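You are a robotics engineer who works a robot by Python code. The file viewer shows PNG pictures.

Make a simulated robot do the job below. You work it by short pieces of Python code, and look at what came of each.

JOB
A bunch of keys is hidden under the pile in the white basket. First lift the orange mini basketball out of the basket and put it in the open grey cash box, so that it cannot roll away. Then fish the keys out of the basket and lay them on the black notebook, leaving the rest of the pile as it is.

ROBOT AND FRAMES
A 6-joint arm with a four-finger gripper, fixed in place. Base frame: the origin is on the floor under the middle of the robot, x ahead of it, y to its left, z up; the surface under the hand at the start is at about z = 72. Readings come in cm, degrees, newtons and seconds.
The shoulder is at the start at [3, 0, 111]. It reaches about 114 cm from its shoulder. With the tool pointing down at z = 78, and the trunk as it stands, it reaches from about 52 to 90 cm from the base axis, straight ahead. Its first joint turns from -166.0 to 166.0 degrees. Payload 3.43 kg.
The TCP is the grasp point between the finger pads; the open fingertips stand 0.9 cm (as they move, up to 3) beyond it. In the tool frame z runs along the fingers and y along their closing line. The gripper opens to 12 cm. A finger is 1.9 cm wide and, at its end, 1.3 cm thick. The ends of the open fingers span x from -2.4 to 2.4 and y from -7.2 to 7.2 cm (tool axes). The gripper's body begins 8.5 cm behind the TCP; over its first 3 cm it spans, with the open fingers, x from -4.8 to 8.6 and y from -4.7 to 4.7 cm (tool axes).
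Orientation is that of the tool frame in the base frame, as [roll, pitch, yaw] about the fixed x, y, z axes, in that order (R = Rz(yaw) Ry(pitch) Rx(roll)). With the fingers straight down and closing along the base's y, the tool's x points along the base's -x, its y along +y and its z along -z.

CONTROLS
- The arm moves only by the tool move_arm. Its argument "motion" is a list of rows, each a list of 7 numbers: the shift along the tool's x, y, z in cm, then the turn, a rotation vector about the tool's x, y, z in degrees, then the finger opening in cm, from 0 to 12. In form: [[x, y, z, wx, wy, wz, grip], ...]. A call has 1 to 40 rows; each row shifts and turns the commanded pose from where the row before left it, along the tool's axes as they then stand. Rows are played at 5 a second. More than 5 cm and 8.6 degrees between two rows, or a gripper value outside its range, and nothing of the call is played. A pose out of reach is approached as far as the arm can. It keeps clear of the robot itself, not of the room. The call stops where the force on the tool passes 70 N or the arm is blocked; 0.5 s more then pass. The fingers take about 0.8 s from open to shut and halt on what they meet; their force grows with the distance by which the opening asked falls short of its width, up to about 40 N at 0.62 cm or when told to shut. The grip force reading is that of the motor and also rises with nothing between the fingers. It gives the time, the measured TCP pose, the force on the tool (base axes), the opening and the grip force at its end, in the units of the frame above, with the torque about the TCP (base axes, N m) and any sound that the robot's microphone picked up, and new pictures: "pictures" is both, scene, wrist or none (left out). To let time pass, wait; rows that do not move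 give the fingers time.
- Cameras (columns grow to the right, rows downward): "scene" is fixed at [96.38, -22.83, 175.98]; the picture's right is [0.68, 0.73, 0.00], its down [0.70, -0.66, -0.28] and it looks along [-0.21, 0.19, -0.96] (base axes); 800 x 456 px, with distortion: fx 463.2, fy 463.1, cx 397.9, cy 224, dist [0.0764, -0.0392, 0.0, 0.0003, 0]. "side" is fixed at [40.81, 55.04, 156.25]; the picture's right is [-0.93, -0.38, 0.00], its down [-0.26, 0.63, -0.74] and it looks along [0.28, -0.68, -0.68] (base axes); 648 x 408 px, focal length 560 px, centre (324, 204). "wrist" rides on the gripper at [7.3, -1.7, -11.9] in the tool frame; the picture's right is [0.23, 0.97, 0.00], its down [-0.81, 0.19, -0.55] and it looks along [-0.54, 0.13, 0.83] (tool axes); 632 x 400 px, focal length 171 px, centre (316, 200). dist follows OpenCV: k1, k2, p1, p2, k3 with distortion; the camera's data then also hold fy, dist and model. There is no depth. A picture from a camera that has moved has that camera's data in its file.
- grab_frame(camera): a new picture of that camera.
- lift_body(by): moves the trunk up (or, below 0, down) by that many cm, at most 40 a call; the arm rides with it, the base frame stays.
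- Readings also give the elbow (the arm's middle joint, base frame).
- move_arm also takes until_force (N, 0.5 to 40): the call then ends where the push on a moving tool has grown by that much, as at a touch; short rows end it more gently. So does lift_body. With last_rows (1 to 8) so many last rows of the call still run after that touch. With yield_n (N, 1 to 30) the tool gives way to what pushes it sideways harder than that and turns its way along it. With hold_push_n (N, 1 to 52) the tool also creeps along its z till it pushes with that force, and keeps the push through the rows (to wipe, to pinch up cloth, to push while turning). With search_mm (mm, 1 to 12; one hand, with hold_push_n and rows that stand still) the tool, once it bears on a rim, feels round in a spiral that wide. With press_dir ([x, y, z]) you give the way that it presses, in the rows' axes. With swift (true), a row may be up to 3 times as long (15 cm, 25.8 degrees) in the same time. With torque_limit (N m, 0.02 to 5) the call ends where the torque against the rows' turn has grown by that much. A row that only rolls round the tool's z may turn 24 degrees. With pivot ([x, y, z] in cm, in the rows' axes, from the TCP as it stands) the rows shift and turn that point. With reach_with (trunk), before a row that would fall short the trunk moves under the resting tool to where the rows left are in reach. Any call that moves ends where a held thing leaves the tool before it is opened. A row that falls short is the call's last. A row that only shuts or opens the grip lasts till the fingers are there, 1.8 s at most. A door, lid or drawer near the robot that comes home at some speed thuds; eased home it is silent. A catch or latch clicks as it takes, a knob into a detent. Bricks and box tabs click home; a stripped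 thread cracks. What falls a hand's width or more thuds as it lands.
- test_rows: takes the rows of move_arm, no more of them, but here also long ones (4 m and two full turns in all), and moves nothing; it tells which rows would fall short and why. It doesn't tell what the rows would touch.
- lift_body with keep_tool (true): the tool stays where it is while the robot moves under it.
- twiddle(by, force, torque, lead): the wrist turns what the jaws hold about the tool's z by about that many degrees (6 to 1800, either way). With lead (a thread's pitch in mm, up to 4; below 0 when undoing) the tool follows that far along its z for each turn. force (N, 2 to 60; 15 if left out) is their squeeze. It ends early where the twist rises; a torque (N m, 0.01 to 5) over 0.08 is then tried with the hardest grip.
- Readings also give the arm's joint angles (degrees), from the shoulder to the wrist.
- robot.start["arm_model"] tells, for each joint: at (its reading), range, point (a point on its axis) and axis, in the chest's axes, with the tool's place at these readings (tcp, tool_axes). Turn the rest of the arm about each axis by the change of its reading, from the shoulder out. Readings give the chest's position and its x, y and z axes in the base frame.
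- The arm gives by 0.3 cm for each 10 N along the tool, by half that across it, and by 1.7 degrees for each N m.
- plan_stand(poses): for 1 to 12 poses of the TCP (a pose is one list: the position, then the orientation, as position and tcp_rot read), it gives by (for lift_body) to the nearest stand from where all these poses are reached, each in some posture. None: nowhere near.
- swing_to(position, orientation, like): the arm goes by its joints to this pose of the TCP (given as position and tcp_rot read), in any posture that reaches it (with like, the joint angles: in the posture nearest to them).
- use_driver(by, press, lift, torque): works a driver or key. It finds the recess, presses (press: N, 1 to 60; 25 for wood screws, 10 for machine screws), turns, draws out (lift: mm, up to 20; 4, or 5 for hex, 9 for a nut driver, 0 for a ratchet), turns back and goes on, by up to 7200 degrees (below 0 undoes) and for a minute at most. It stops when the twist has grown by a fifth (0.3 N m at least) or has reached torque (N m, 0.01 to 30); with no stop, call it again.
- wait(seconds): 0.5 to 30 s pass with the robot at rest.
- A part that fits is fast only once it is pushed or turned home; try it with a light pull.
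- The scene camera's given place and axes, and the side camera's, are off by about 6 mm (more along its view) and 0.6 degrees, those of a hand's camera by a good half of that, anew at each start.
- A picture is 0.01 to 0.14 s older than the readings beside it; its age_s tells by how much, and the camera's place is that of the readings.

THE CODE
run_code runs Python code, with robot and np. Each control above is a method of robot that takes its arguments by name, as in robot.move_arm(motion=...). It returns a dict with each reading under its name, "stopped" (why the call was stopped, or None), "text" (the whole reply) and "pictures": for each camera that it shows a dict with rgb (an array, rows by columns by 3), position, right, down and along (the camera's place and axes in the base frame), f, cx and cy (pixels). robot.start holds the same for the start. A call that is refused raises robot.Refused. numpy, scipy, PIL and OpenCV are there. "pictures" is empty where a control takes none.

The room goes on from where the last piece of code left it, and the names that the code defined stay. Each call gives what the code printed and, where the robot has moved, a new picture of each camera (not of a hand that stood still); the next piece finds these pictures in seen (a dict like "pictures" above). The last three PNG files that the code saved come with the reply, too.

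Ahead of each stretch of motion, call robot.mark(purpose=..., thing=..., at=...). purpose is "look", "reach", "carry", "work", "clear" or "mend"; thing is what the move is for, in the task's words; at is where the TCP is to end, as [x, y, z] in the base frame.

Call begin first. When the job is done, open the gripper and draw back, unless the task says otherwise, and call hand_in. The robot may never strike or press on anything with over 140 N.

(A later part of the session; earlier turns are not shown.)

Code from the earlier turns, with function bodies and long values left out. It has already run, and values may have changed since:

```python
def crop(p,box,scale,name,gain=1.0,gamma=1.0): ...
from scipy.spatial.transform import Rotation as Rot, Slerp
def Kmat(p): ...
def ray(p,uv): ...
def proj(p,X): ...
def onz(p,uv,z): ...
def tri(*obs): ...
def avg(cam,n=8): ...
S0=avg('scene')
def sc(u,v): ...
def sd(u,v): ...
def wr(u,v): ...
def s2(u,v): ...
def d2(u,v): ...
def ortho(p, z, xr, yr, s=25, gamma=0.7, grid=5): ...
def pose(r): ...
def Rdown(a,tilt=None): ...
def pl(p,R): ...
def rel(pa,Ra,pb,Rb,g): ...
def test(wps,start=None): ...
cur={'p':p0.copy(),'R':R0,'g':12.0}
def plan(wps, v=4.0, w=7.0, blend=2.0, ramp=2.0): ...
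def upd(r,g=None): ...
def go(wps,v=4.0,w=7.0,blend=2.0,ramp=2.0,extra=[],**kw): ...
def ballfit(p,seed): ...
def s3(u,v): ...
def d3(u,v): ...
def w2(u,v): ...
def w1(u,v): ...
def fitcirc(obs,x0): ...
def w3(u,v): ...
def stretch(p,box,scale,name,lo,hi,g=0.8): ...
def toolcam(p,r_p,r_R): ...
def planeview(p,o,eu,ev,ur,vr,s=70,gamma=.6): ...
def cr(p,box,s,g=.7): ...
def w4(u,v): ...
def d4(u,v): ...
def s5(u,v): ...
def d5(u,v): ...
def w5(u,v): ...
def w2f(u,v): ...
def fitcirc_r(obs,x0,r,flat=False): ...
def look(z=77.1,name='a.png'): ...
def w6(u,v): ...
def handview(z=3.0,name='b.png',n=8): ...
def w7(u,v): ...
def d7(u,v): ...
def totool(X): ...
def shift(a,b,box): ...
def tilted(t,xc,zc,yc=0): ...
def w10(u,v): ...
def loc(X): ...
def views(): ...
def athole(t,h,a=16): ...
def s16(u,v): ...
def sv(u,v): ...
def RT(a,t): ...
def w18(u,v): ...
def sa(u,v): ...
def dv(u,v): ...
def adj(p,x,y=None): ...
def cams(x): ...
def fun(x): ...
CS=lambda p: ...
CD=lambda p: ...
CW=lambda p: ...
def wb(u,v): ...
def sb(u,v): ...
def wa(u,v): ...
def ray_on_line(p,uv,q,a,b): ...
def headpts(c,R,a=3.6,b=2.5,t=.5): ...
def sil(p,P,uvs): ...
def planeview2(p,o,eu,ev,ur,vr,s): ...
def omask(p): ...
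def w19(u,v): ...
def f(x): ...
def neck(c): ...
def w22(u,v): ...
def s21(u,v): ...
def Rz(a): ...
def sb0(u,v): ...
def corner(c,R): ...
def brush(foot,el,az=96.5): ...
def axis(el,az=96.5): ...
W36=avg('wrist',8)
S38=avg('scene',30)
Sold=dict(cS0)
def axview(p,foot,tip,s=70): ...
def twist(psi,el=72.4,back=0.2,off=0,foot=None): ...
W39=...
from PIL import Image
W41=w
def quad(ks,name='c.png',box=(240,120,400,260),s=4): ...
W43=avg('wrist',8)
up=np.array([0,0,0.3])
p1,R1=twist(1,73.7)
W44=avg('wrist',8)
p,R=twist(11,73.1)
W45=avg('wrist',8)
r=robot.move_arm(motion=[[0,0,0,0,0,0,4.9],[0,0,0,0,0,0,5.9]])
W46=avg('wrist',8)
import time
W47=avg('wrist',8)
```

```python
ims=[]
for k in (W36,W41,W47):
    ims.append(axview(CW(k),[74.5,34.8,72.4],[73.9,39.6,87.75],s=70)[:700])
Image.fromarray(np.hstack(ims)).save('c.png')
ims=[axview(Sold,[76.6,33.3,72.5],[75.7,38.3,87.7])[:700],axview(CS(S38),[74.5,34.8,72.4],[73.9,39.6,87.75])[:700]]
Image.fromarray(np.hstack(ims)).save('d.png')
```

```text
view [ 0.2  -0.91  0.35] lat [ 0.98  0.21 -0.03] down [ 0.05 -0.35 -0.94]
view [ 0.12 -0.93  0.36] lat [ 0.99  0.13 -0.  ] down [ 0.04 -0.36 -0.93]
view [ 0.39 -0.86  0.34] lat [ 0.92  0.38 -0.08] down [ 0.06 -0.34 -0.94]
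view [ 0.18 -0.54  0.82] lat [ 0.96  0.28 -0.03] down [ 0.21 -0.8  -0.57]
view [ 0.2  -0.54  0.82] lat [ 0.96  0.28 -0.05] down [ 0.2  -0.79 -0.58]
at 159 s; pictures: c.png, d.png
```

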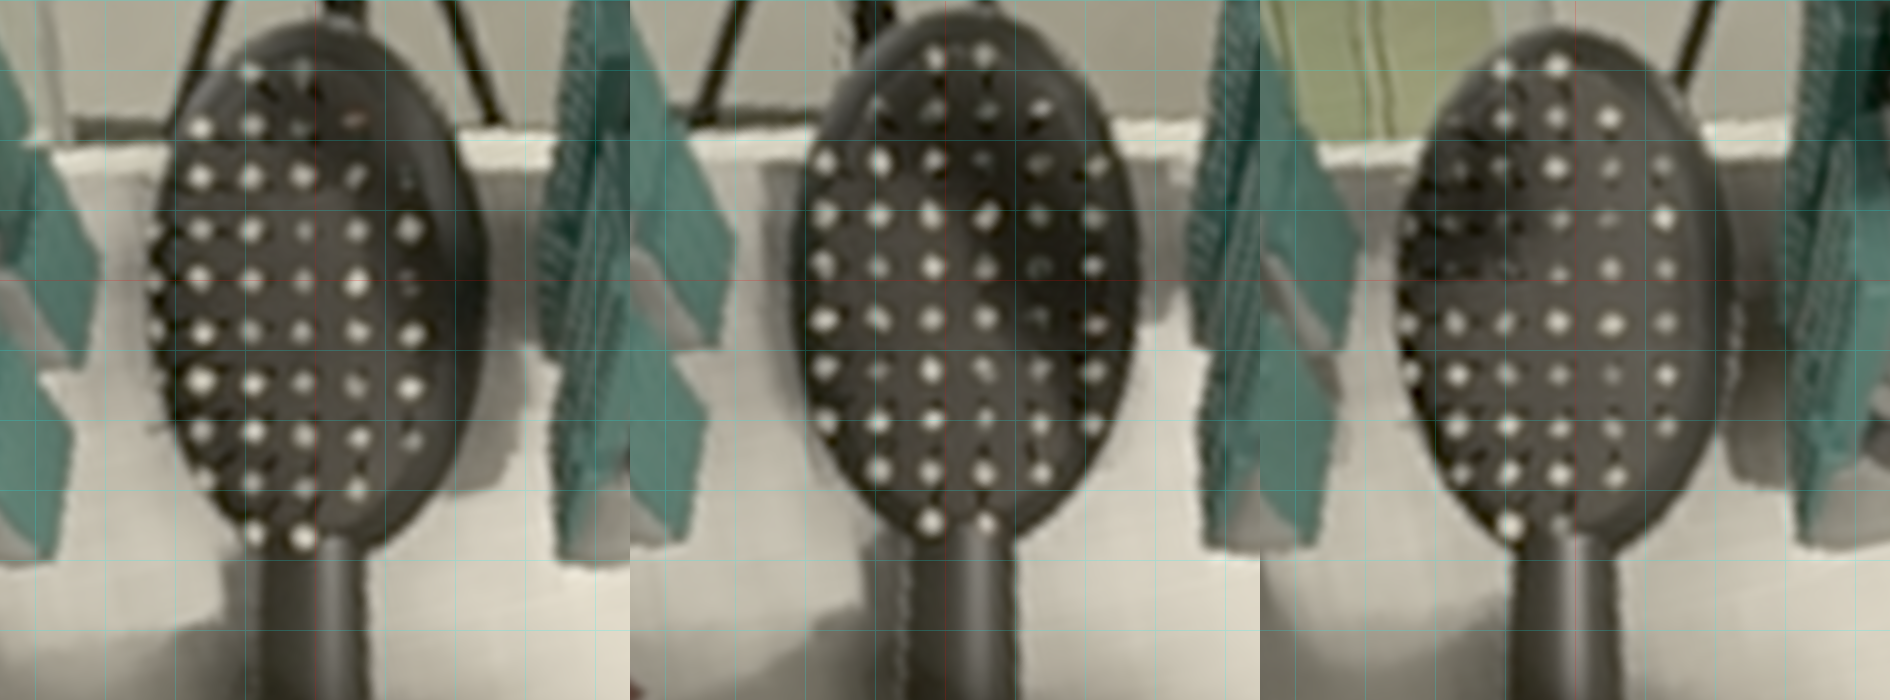

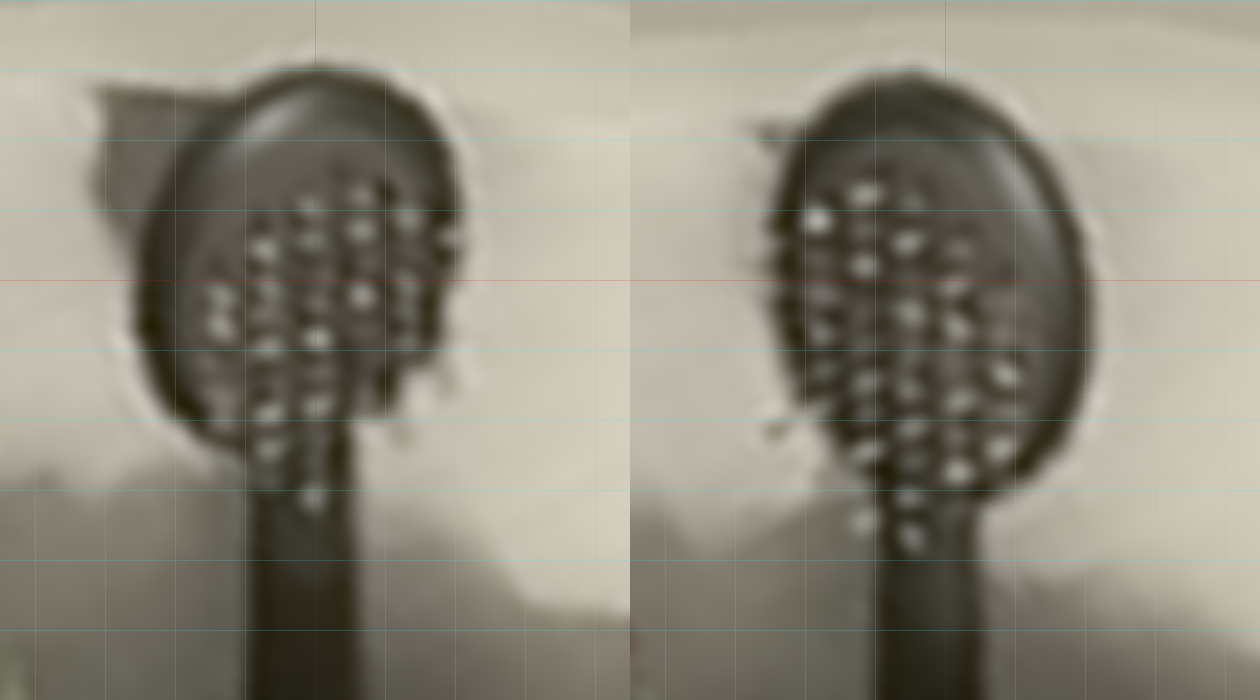

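```python
r=robot.wait(seconds=3); print(r['text'])
W48=avg('wrist',8)
ims=[]
for k in (W39,W46,W48):
    ims.append(axview(CW(k),[74.5,34.8,72.4],[73.9,39.6,87.75],s=70)[:700])
Image.fromarray(np.hstack(ims)).save('c.png')
```

```text
time_s: 162.2
position: [74.88, 35.25, 85.61]
tcp_rot: [177.4, 38.7, -73.7]
contact_force: [-0.3, -0.2, 0.7]
mean force: [0.1, -0.44, 0.33]
wrist_torque: [0.0, 0.01, -0.03]
gripper_width: 5.84
gripper_force: 0.1
joint angles: [-15.2, 67.0, 0.0, 125.4, 38.5, 93.3, -91.1]
elbow: [39.8, 9.91, 127.29]
trunk travel left (down, up): [-9.7, 44.3]
chest position: [0.55, 0.19, 110.98]
chest axes: [[1.0, 0.0, -0.0042], [0.0, 1.0, -0.0017], [0.0042, 0.0017, 1.0]]
view [ 0.08 -0.89  0.44] lat [1.   0.1  0.01] down [ 0.05 -0.44 -0.9 ]
view [ 0.39 -0.86  0.34] lat [ 0.92  0.38 -0.08] down [ 0.06 -0.34 -0.94]
view [ 0.39 -0.86  0.34] lat [ 0.92  0.38 -0.08] down [ 0.06 -0.34 -0.94]
at 162 s; pictures: scene, wrist, side, c.png
```

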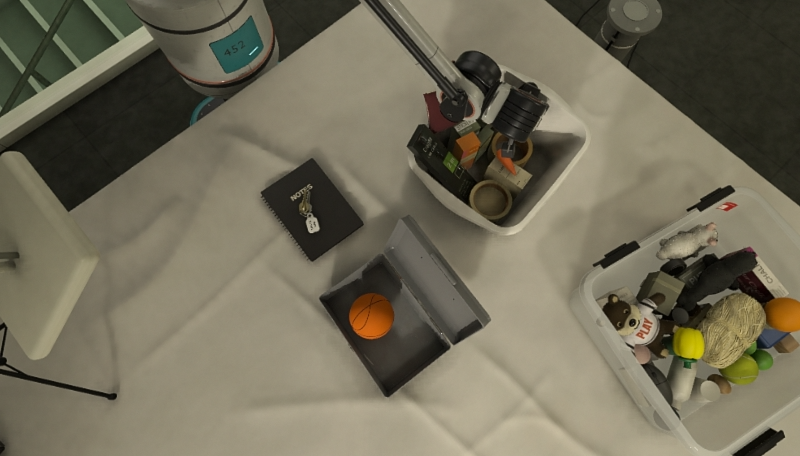

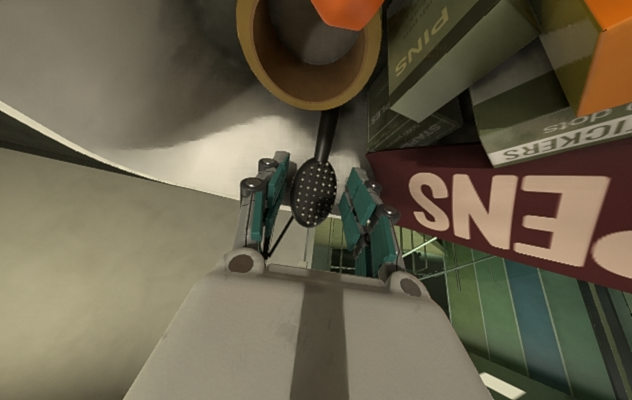

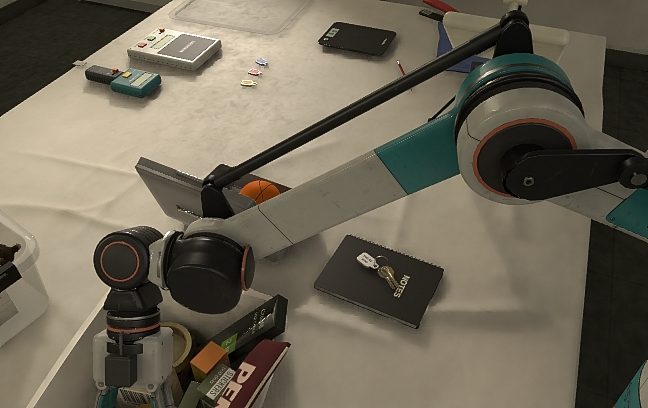

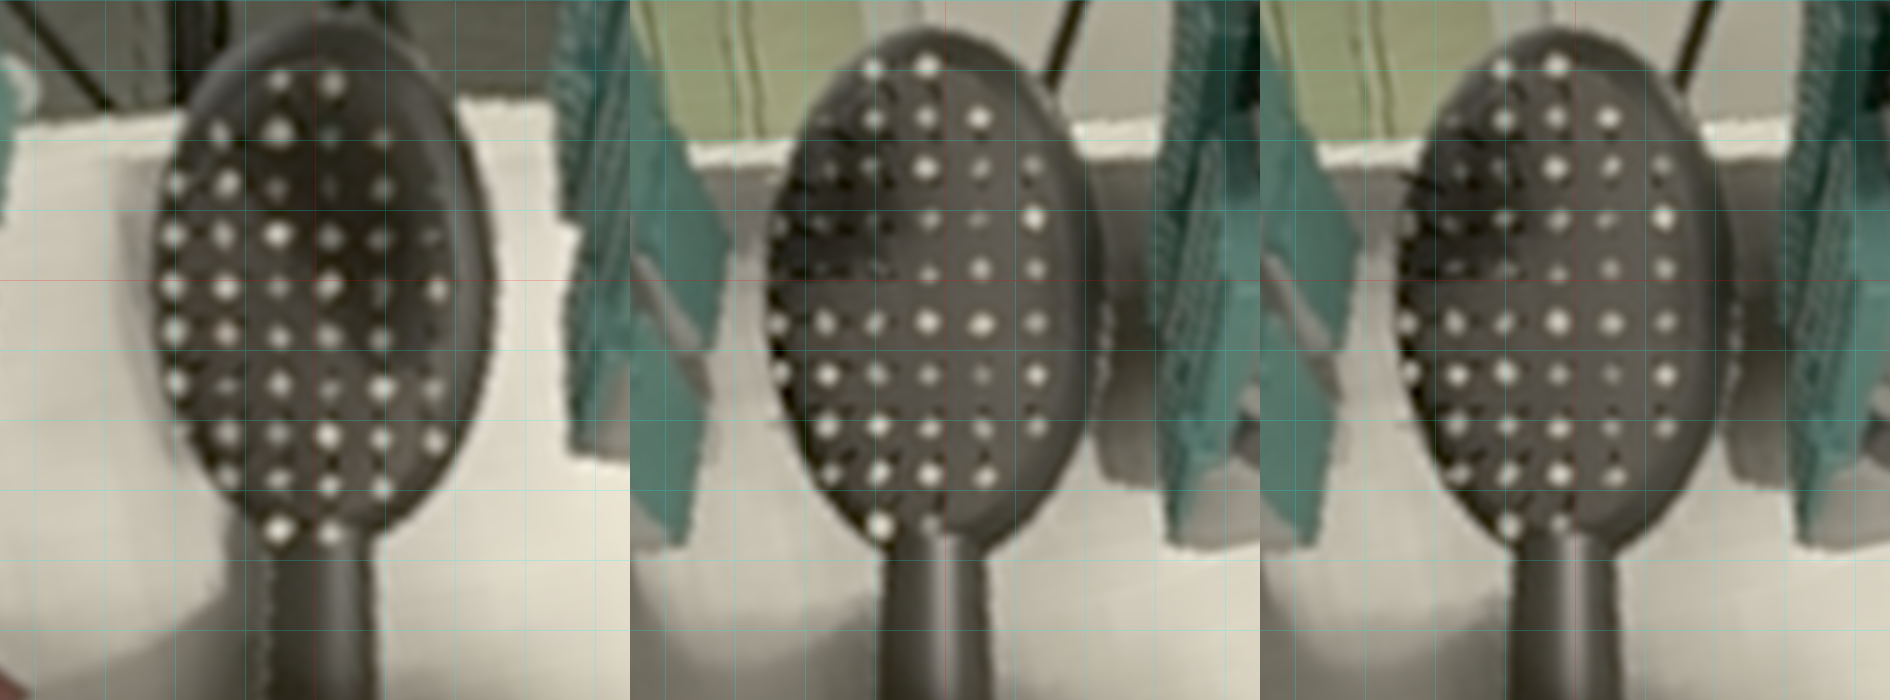

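```python
robot.mark(purpose='clear',thing='hairbrush',at=[58,12,108])
save=dict(cur)
pre=[[0,0,-0.25,0,0,0,6.7],[0,0,-0.45,0,0,0,7.3]]
cur['p']=cur['p']+cur['R'].apply([0,0,-0.7]);cur['g']=7.3
rows,path=plan([(cur['p']+cur['R'].apply([0,0,-13]),cur['R'],7.3),([70,22,105],RT(184,20),9),([58,12,108],RT(180,0),12)],3,5,2,4)
cur.update(save)
rows=pre+rows
print(np.round(rows,2)); t=robot.test_rows(motion=rows)['text']; print(t)
if 'every row' in t:
    r=robot.move_arm(motion=rows); upd(r,rows[-1][6])
    S50=avg('scene',30)
    ims=[axview(Sold,[76.6,33.3,72.5],[75.7,38.3,87.7])[:700],axview(CS(S38),[74.5,34.8,72.4],[73.9,39.6,87.75])[:700],axview(CS(S50),[74.5,34.8,72.4],[73.9,39.6,87.75])[:700]]
    Image.fromarray(np.hstack(ims)).save('d.png')
    quad([S0,S50],'c.png',box=(390,50,610,250),s=4)
```

```text
[[ 0.    0.   -0.25  0.    0.    0.    6.7 ]
 [ 0.    0.   -0.45  0.    0.    0.    7.3 ]
 [-0.    0.   -0.57  0.    0.    0.    7.3 ]
 [ 0.    0.   -1.14  0.    0.    0.    7.3 ]
 [ 0.   -0.   -1.71  0.    0.    0.    7.3 ]
 [-0.    0.   -2.28  0.    0.    0.    7.3 ]
 [-0.    0.01 -2.85  0.    0.    0.    7.3 ]
 [-0.06  0.16 -2.76  0.    0.    0.    7.3 ]
 [-0.32  0.91 -2.29  0.79  1.68  1.02  7.46]
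 [-0.51  1.71 -1.83  1.77  3.77  2.3   7.8 ]
 [-0.39  1.87 -1.81  1.77  3.77  2.3   8.15]
 [-0.19  1.84 -1.88  1.77  3.77  2.3   8.5 ]
 [ 0.13  1.85 -1.85  1.77  3.77  2.3   8.85]
 [ 0.79  2.04 -1.5   0.82  3.66  1.4   9.31]
 [ 1.33  2.22 -1.1   0.13  3.59  0.71  9.85]
 [ 1.5   2.24 -0.94  0.13  3.59  0.71 10.38]
 [ 1.58  2.22 -0.84  0.13  3.59  0.71 10.92]
 [ 1.33  1.76 -0.6   0.1   2.87  0.57 11.35]
 [ 1.03  1.31 -0.4   0.08  2.15  0.43 11.68]
 [ 0.7   0.87 -0.24  0.05  1.44  0.28 11.89]
 [ 0.36  0.43 -0.11  0.03  0.72  0.14 12.  ]]
every row is in reach
time_s: 166.9
position: [58.08, 11.84, 107.99]
tcp_rot: [-179.9, 0.3, -89.8]
contact_force: [0.7, -0.3, 0.2]
wrist_torque: [0.03, -0.01, -0.02]
gripper_width: 12.0
gripper_force: 0.0
joint angles: [-12.0, 16.9, 0.0, 118.5, 0.3, 89.6, -78.2]
elbow: [14.93, 2.18, 150.72]
joints allow a turn about the tool's z of: [250.0, -90.0]
trunk travel left (down, up): [-9.7, 44.3]
chest position: [0.31, 0.15, 110.93]
chest axes: [[1.0, 0.0, -0.0027], [0.0, 1.0, -0.0011], [0.0027, 0.0011, 1.0]]
view [ 0.18 -0.54  0.82] lat [ 0.96  0.28 -0.03] down [ 0.21 -0.8  -0.57]
view [ 0.2  -0.54  0.82] lat [ 0.96  0.28 -0.05] down [ 0.2  -0.79 -0.58]
view [ 0.2  -0.54  0.82] lat [ 0.96  0.28 -0.05] down [ 0.2  -0.79 -0.58]
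at 167 s; pictures: scene, wrist, side, d.png, c.png
```

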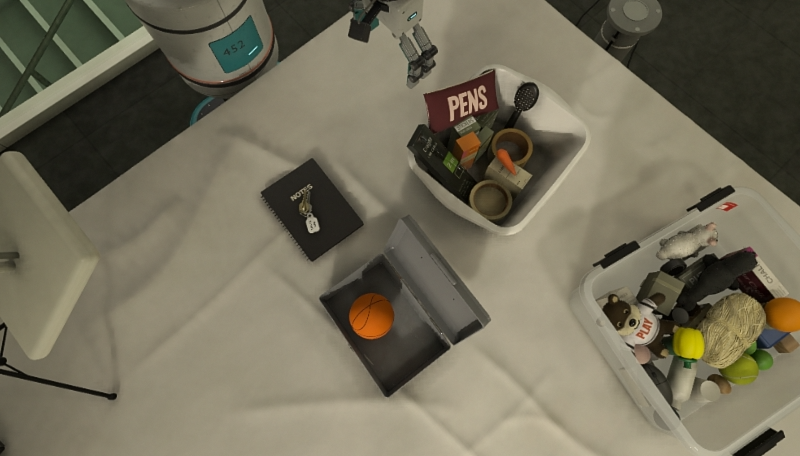

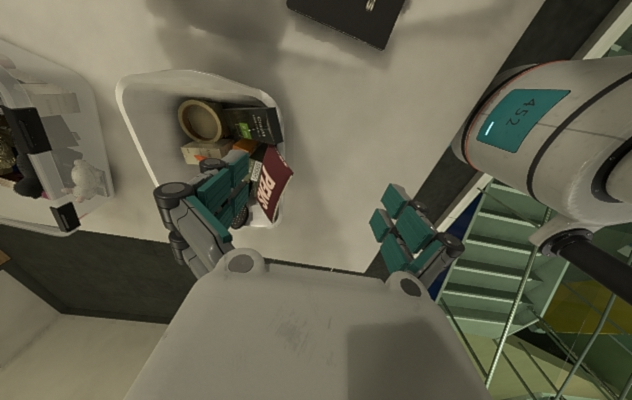

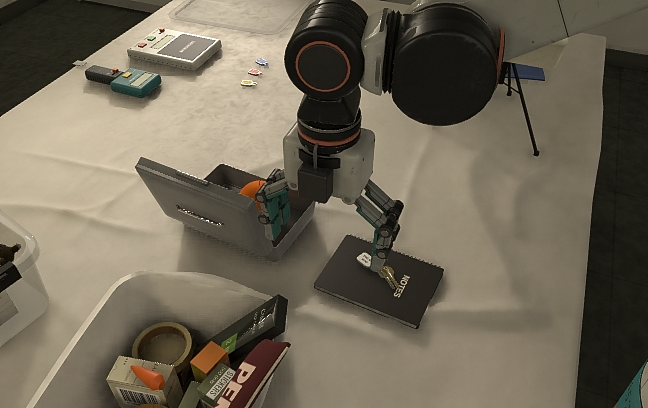

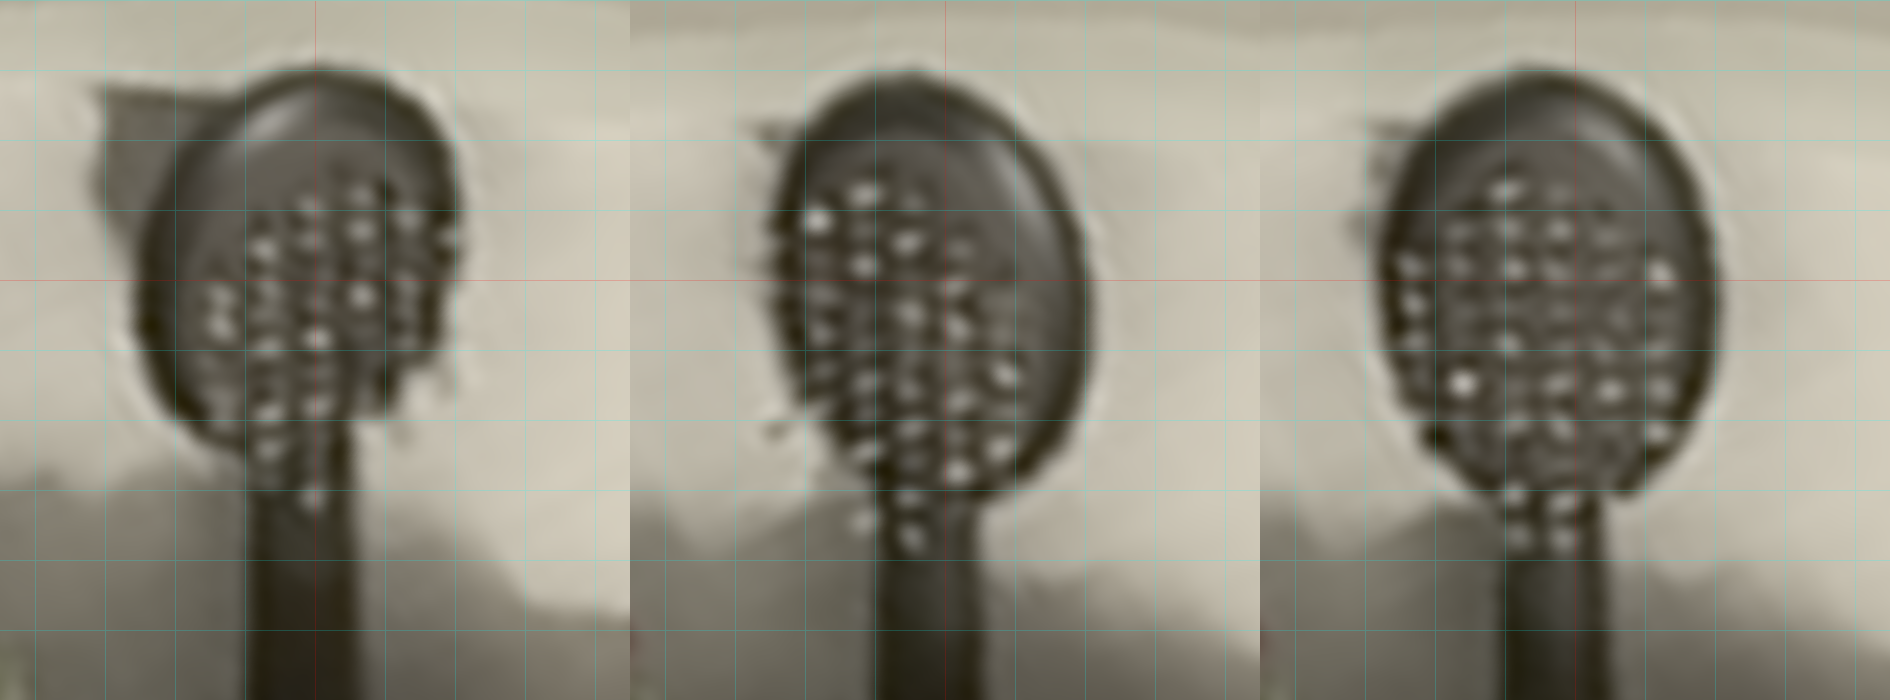

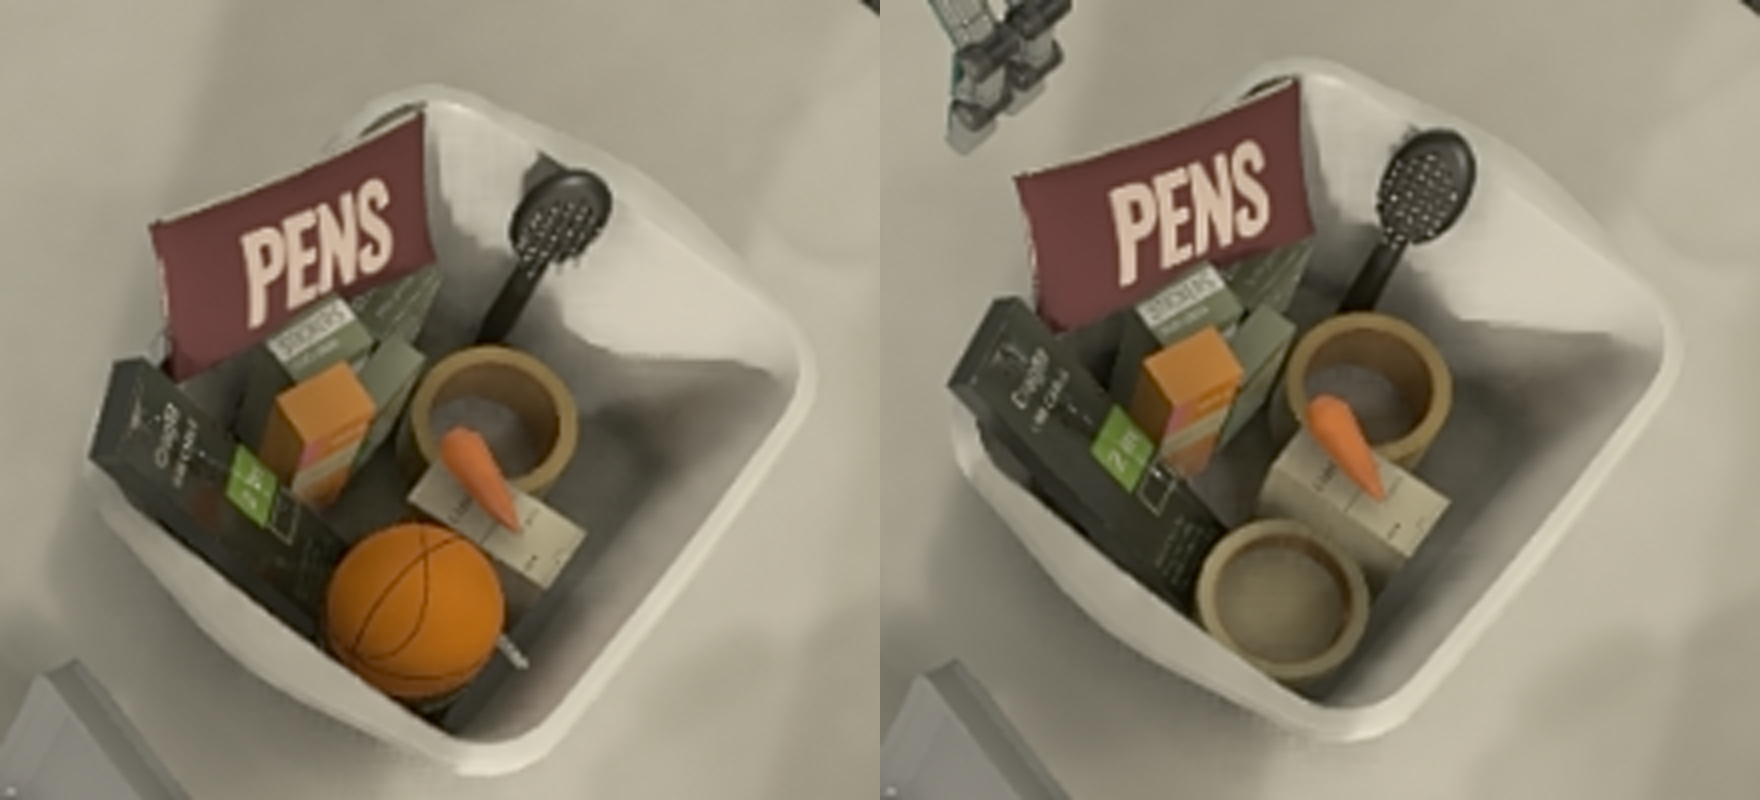

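```python
def Rb(v,l,d,sp,inpl,tw):
    v,l,d=map(np.array,(v,l,d)); t=np.arccos(sp/48.7); i=np.radians(inpl); tw=np.radians(tw)
    u=-(d*np.cos(i)+l*np.sin(i)); a=u*np.cos(t)+v*np.sin(t); a/=np.linalg.norm(a)
    n=v-a*(v@a); n/=np.linalg.norm(n); s=np.cross(a,n); n=n*np.cos(tw)+s*np.sin(tw)
    print('axis',np.round(a,2),'elev',np.degrees(np.arcsin(a[2])).round(1),'normal',np.round(n,2))
    return Rot.from_matrix(np.c_[n,np.cross(a,n),a])
A=Rb([.18,-.54,.82],[.96,.28,-.03],[.21,-.8,-.57],32.5,0.6,16.6)
B=Rb([.2,-.54,.82],[.96,.28,-.05],[.2,-.79,-.58],38.3,2,-6.3)
print('total turn',np.degrees((B*A.inv()).magnitude()))
S51=avg('scene',20)
for n,b in dict(ball=(345,290,400,345),keys=(290,185,330,240),brush=(505,78,545,125),roll=(488,125,535,168),usb=(408,122,460,185),rim=(470,205,560,240)).items():
    print(n,shift(S38,S51,b))
quad([S0,S51],'c.png',box=(0,0,800,456),s=1.2)
crop(S51,(240,140,520,410),4,'d.png',gamma=0.8)
```

```text
axis [-0.01  0.13  0.99] elev 82.5 normal [ 0.55 -0.83  0.12]
axis [-0.06  0.28  0.96] elev 73.5 normal [ 0.2  -0.94  0.28]
total turn 23.230334909756124
ball [0.   0.01]
keys [ 0. -0.]
brush [-0.65 -0.42]
roll [ 0.03 -0.01]
usb [ 0.01 -0.08]
rim [ 0.03 -0.02]
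at 167 s; pictures: c.png, d.png
```

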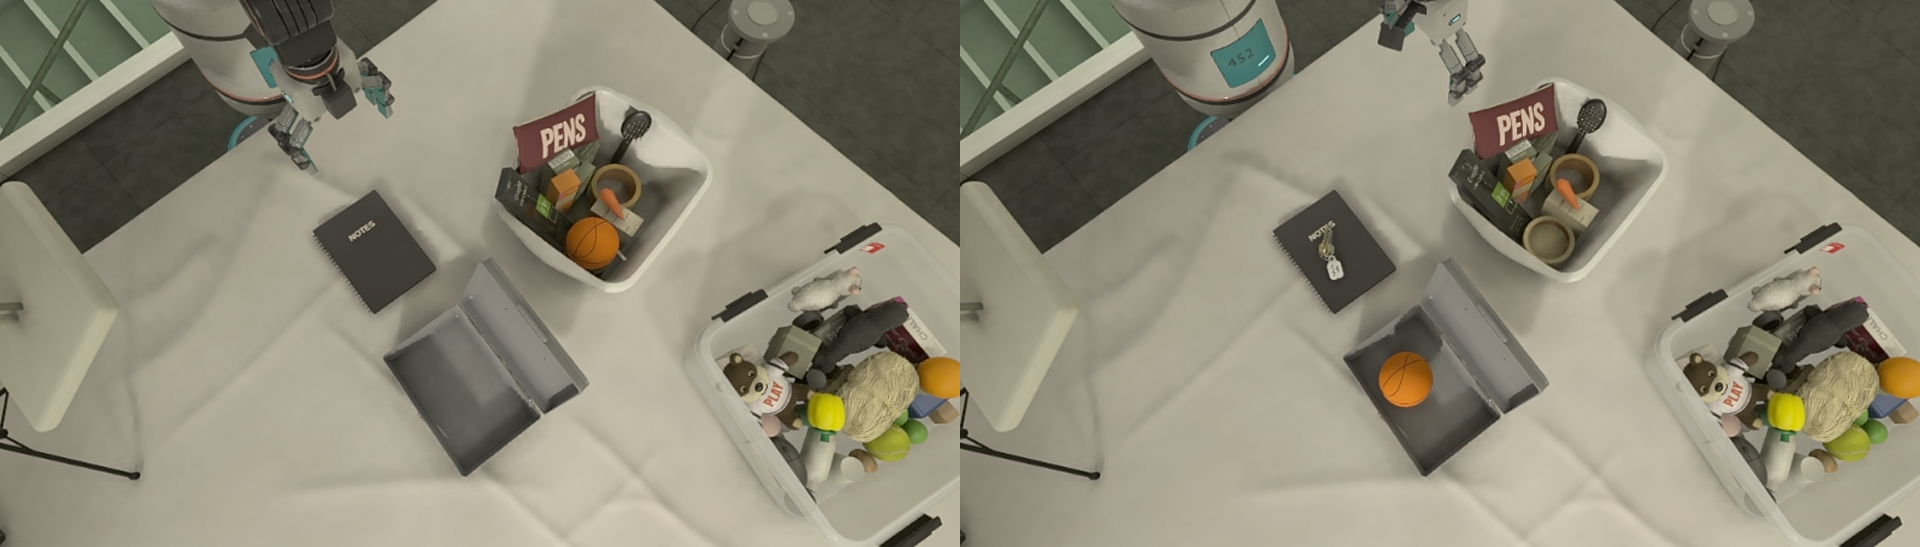

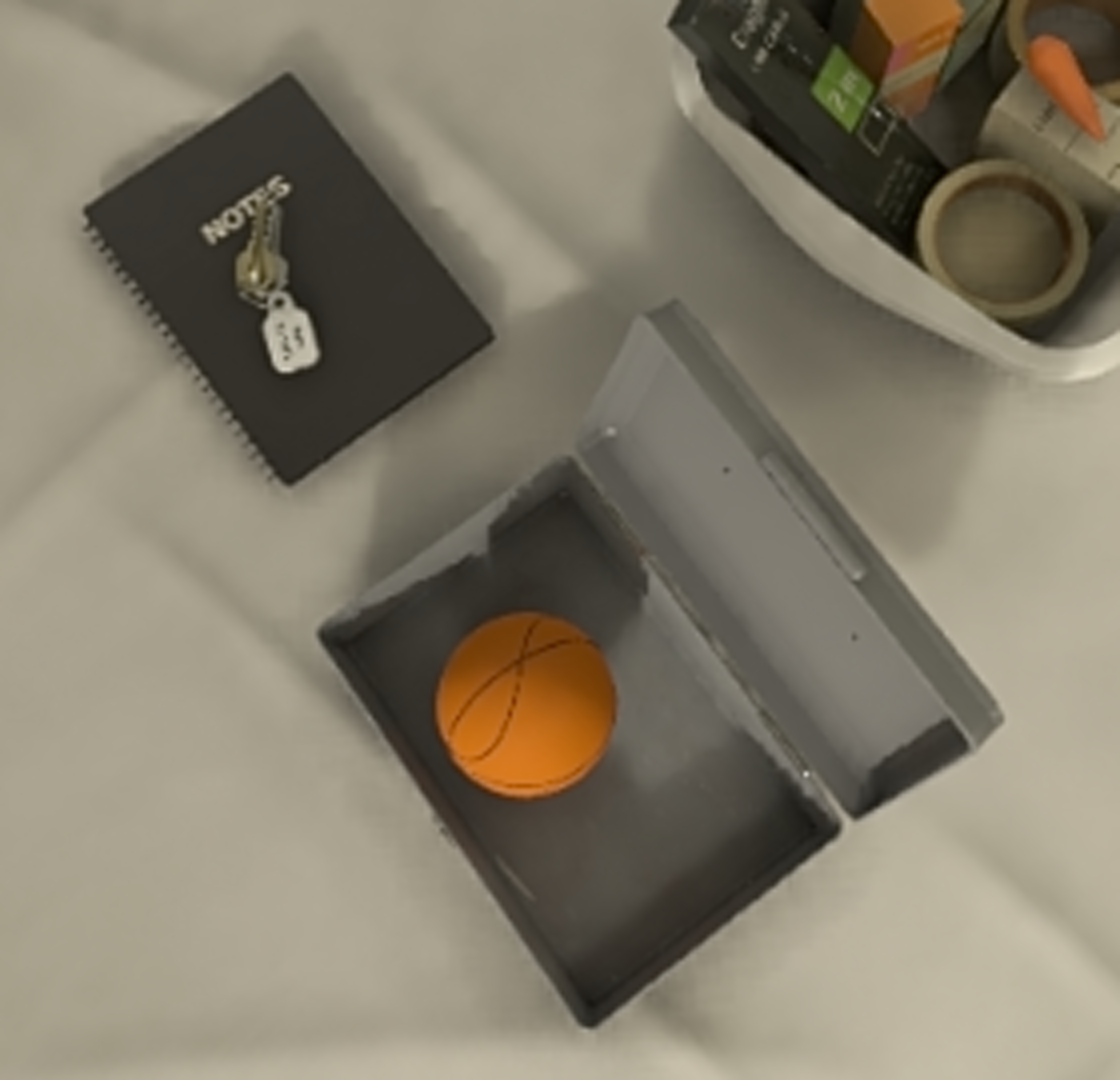

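Request:
hand_in()

```text
Handed in.
```

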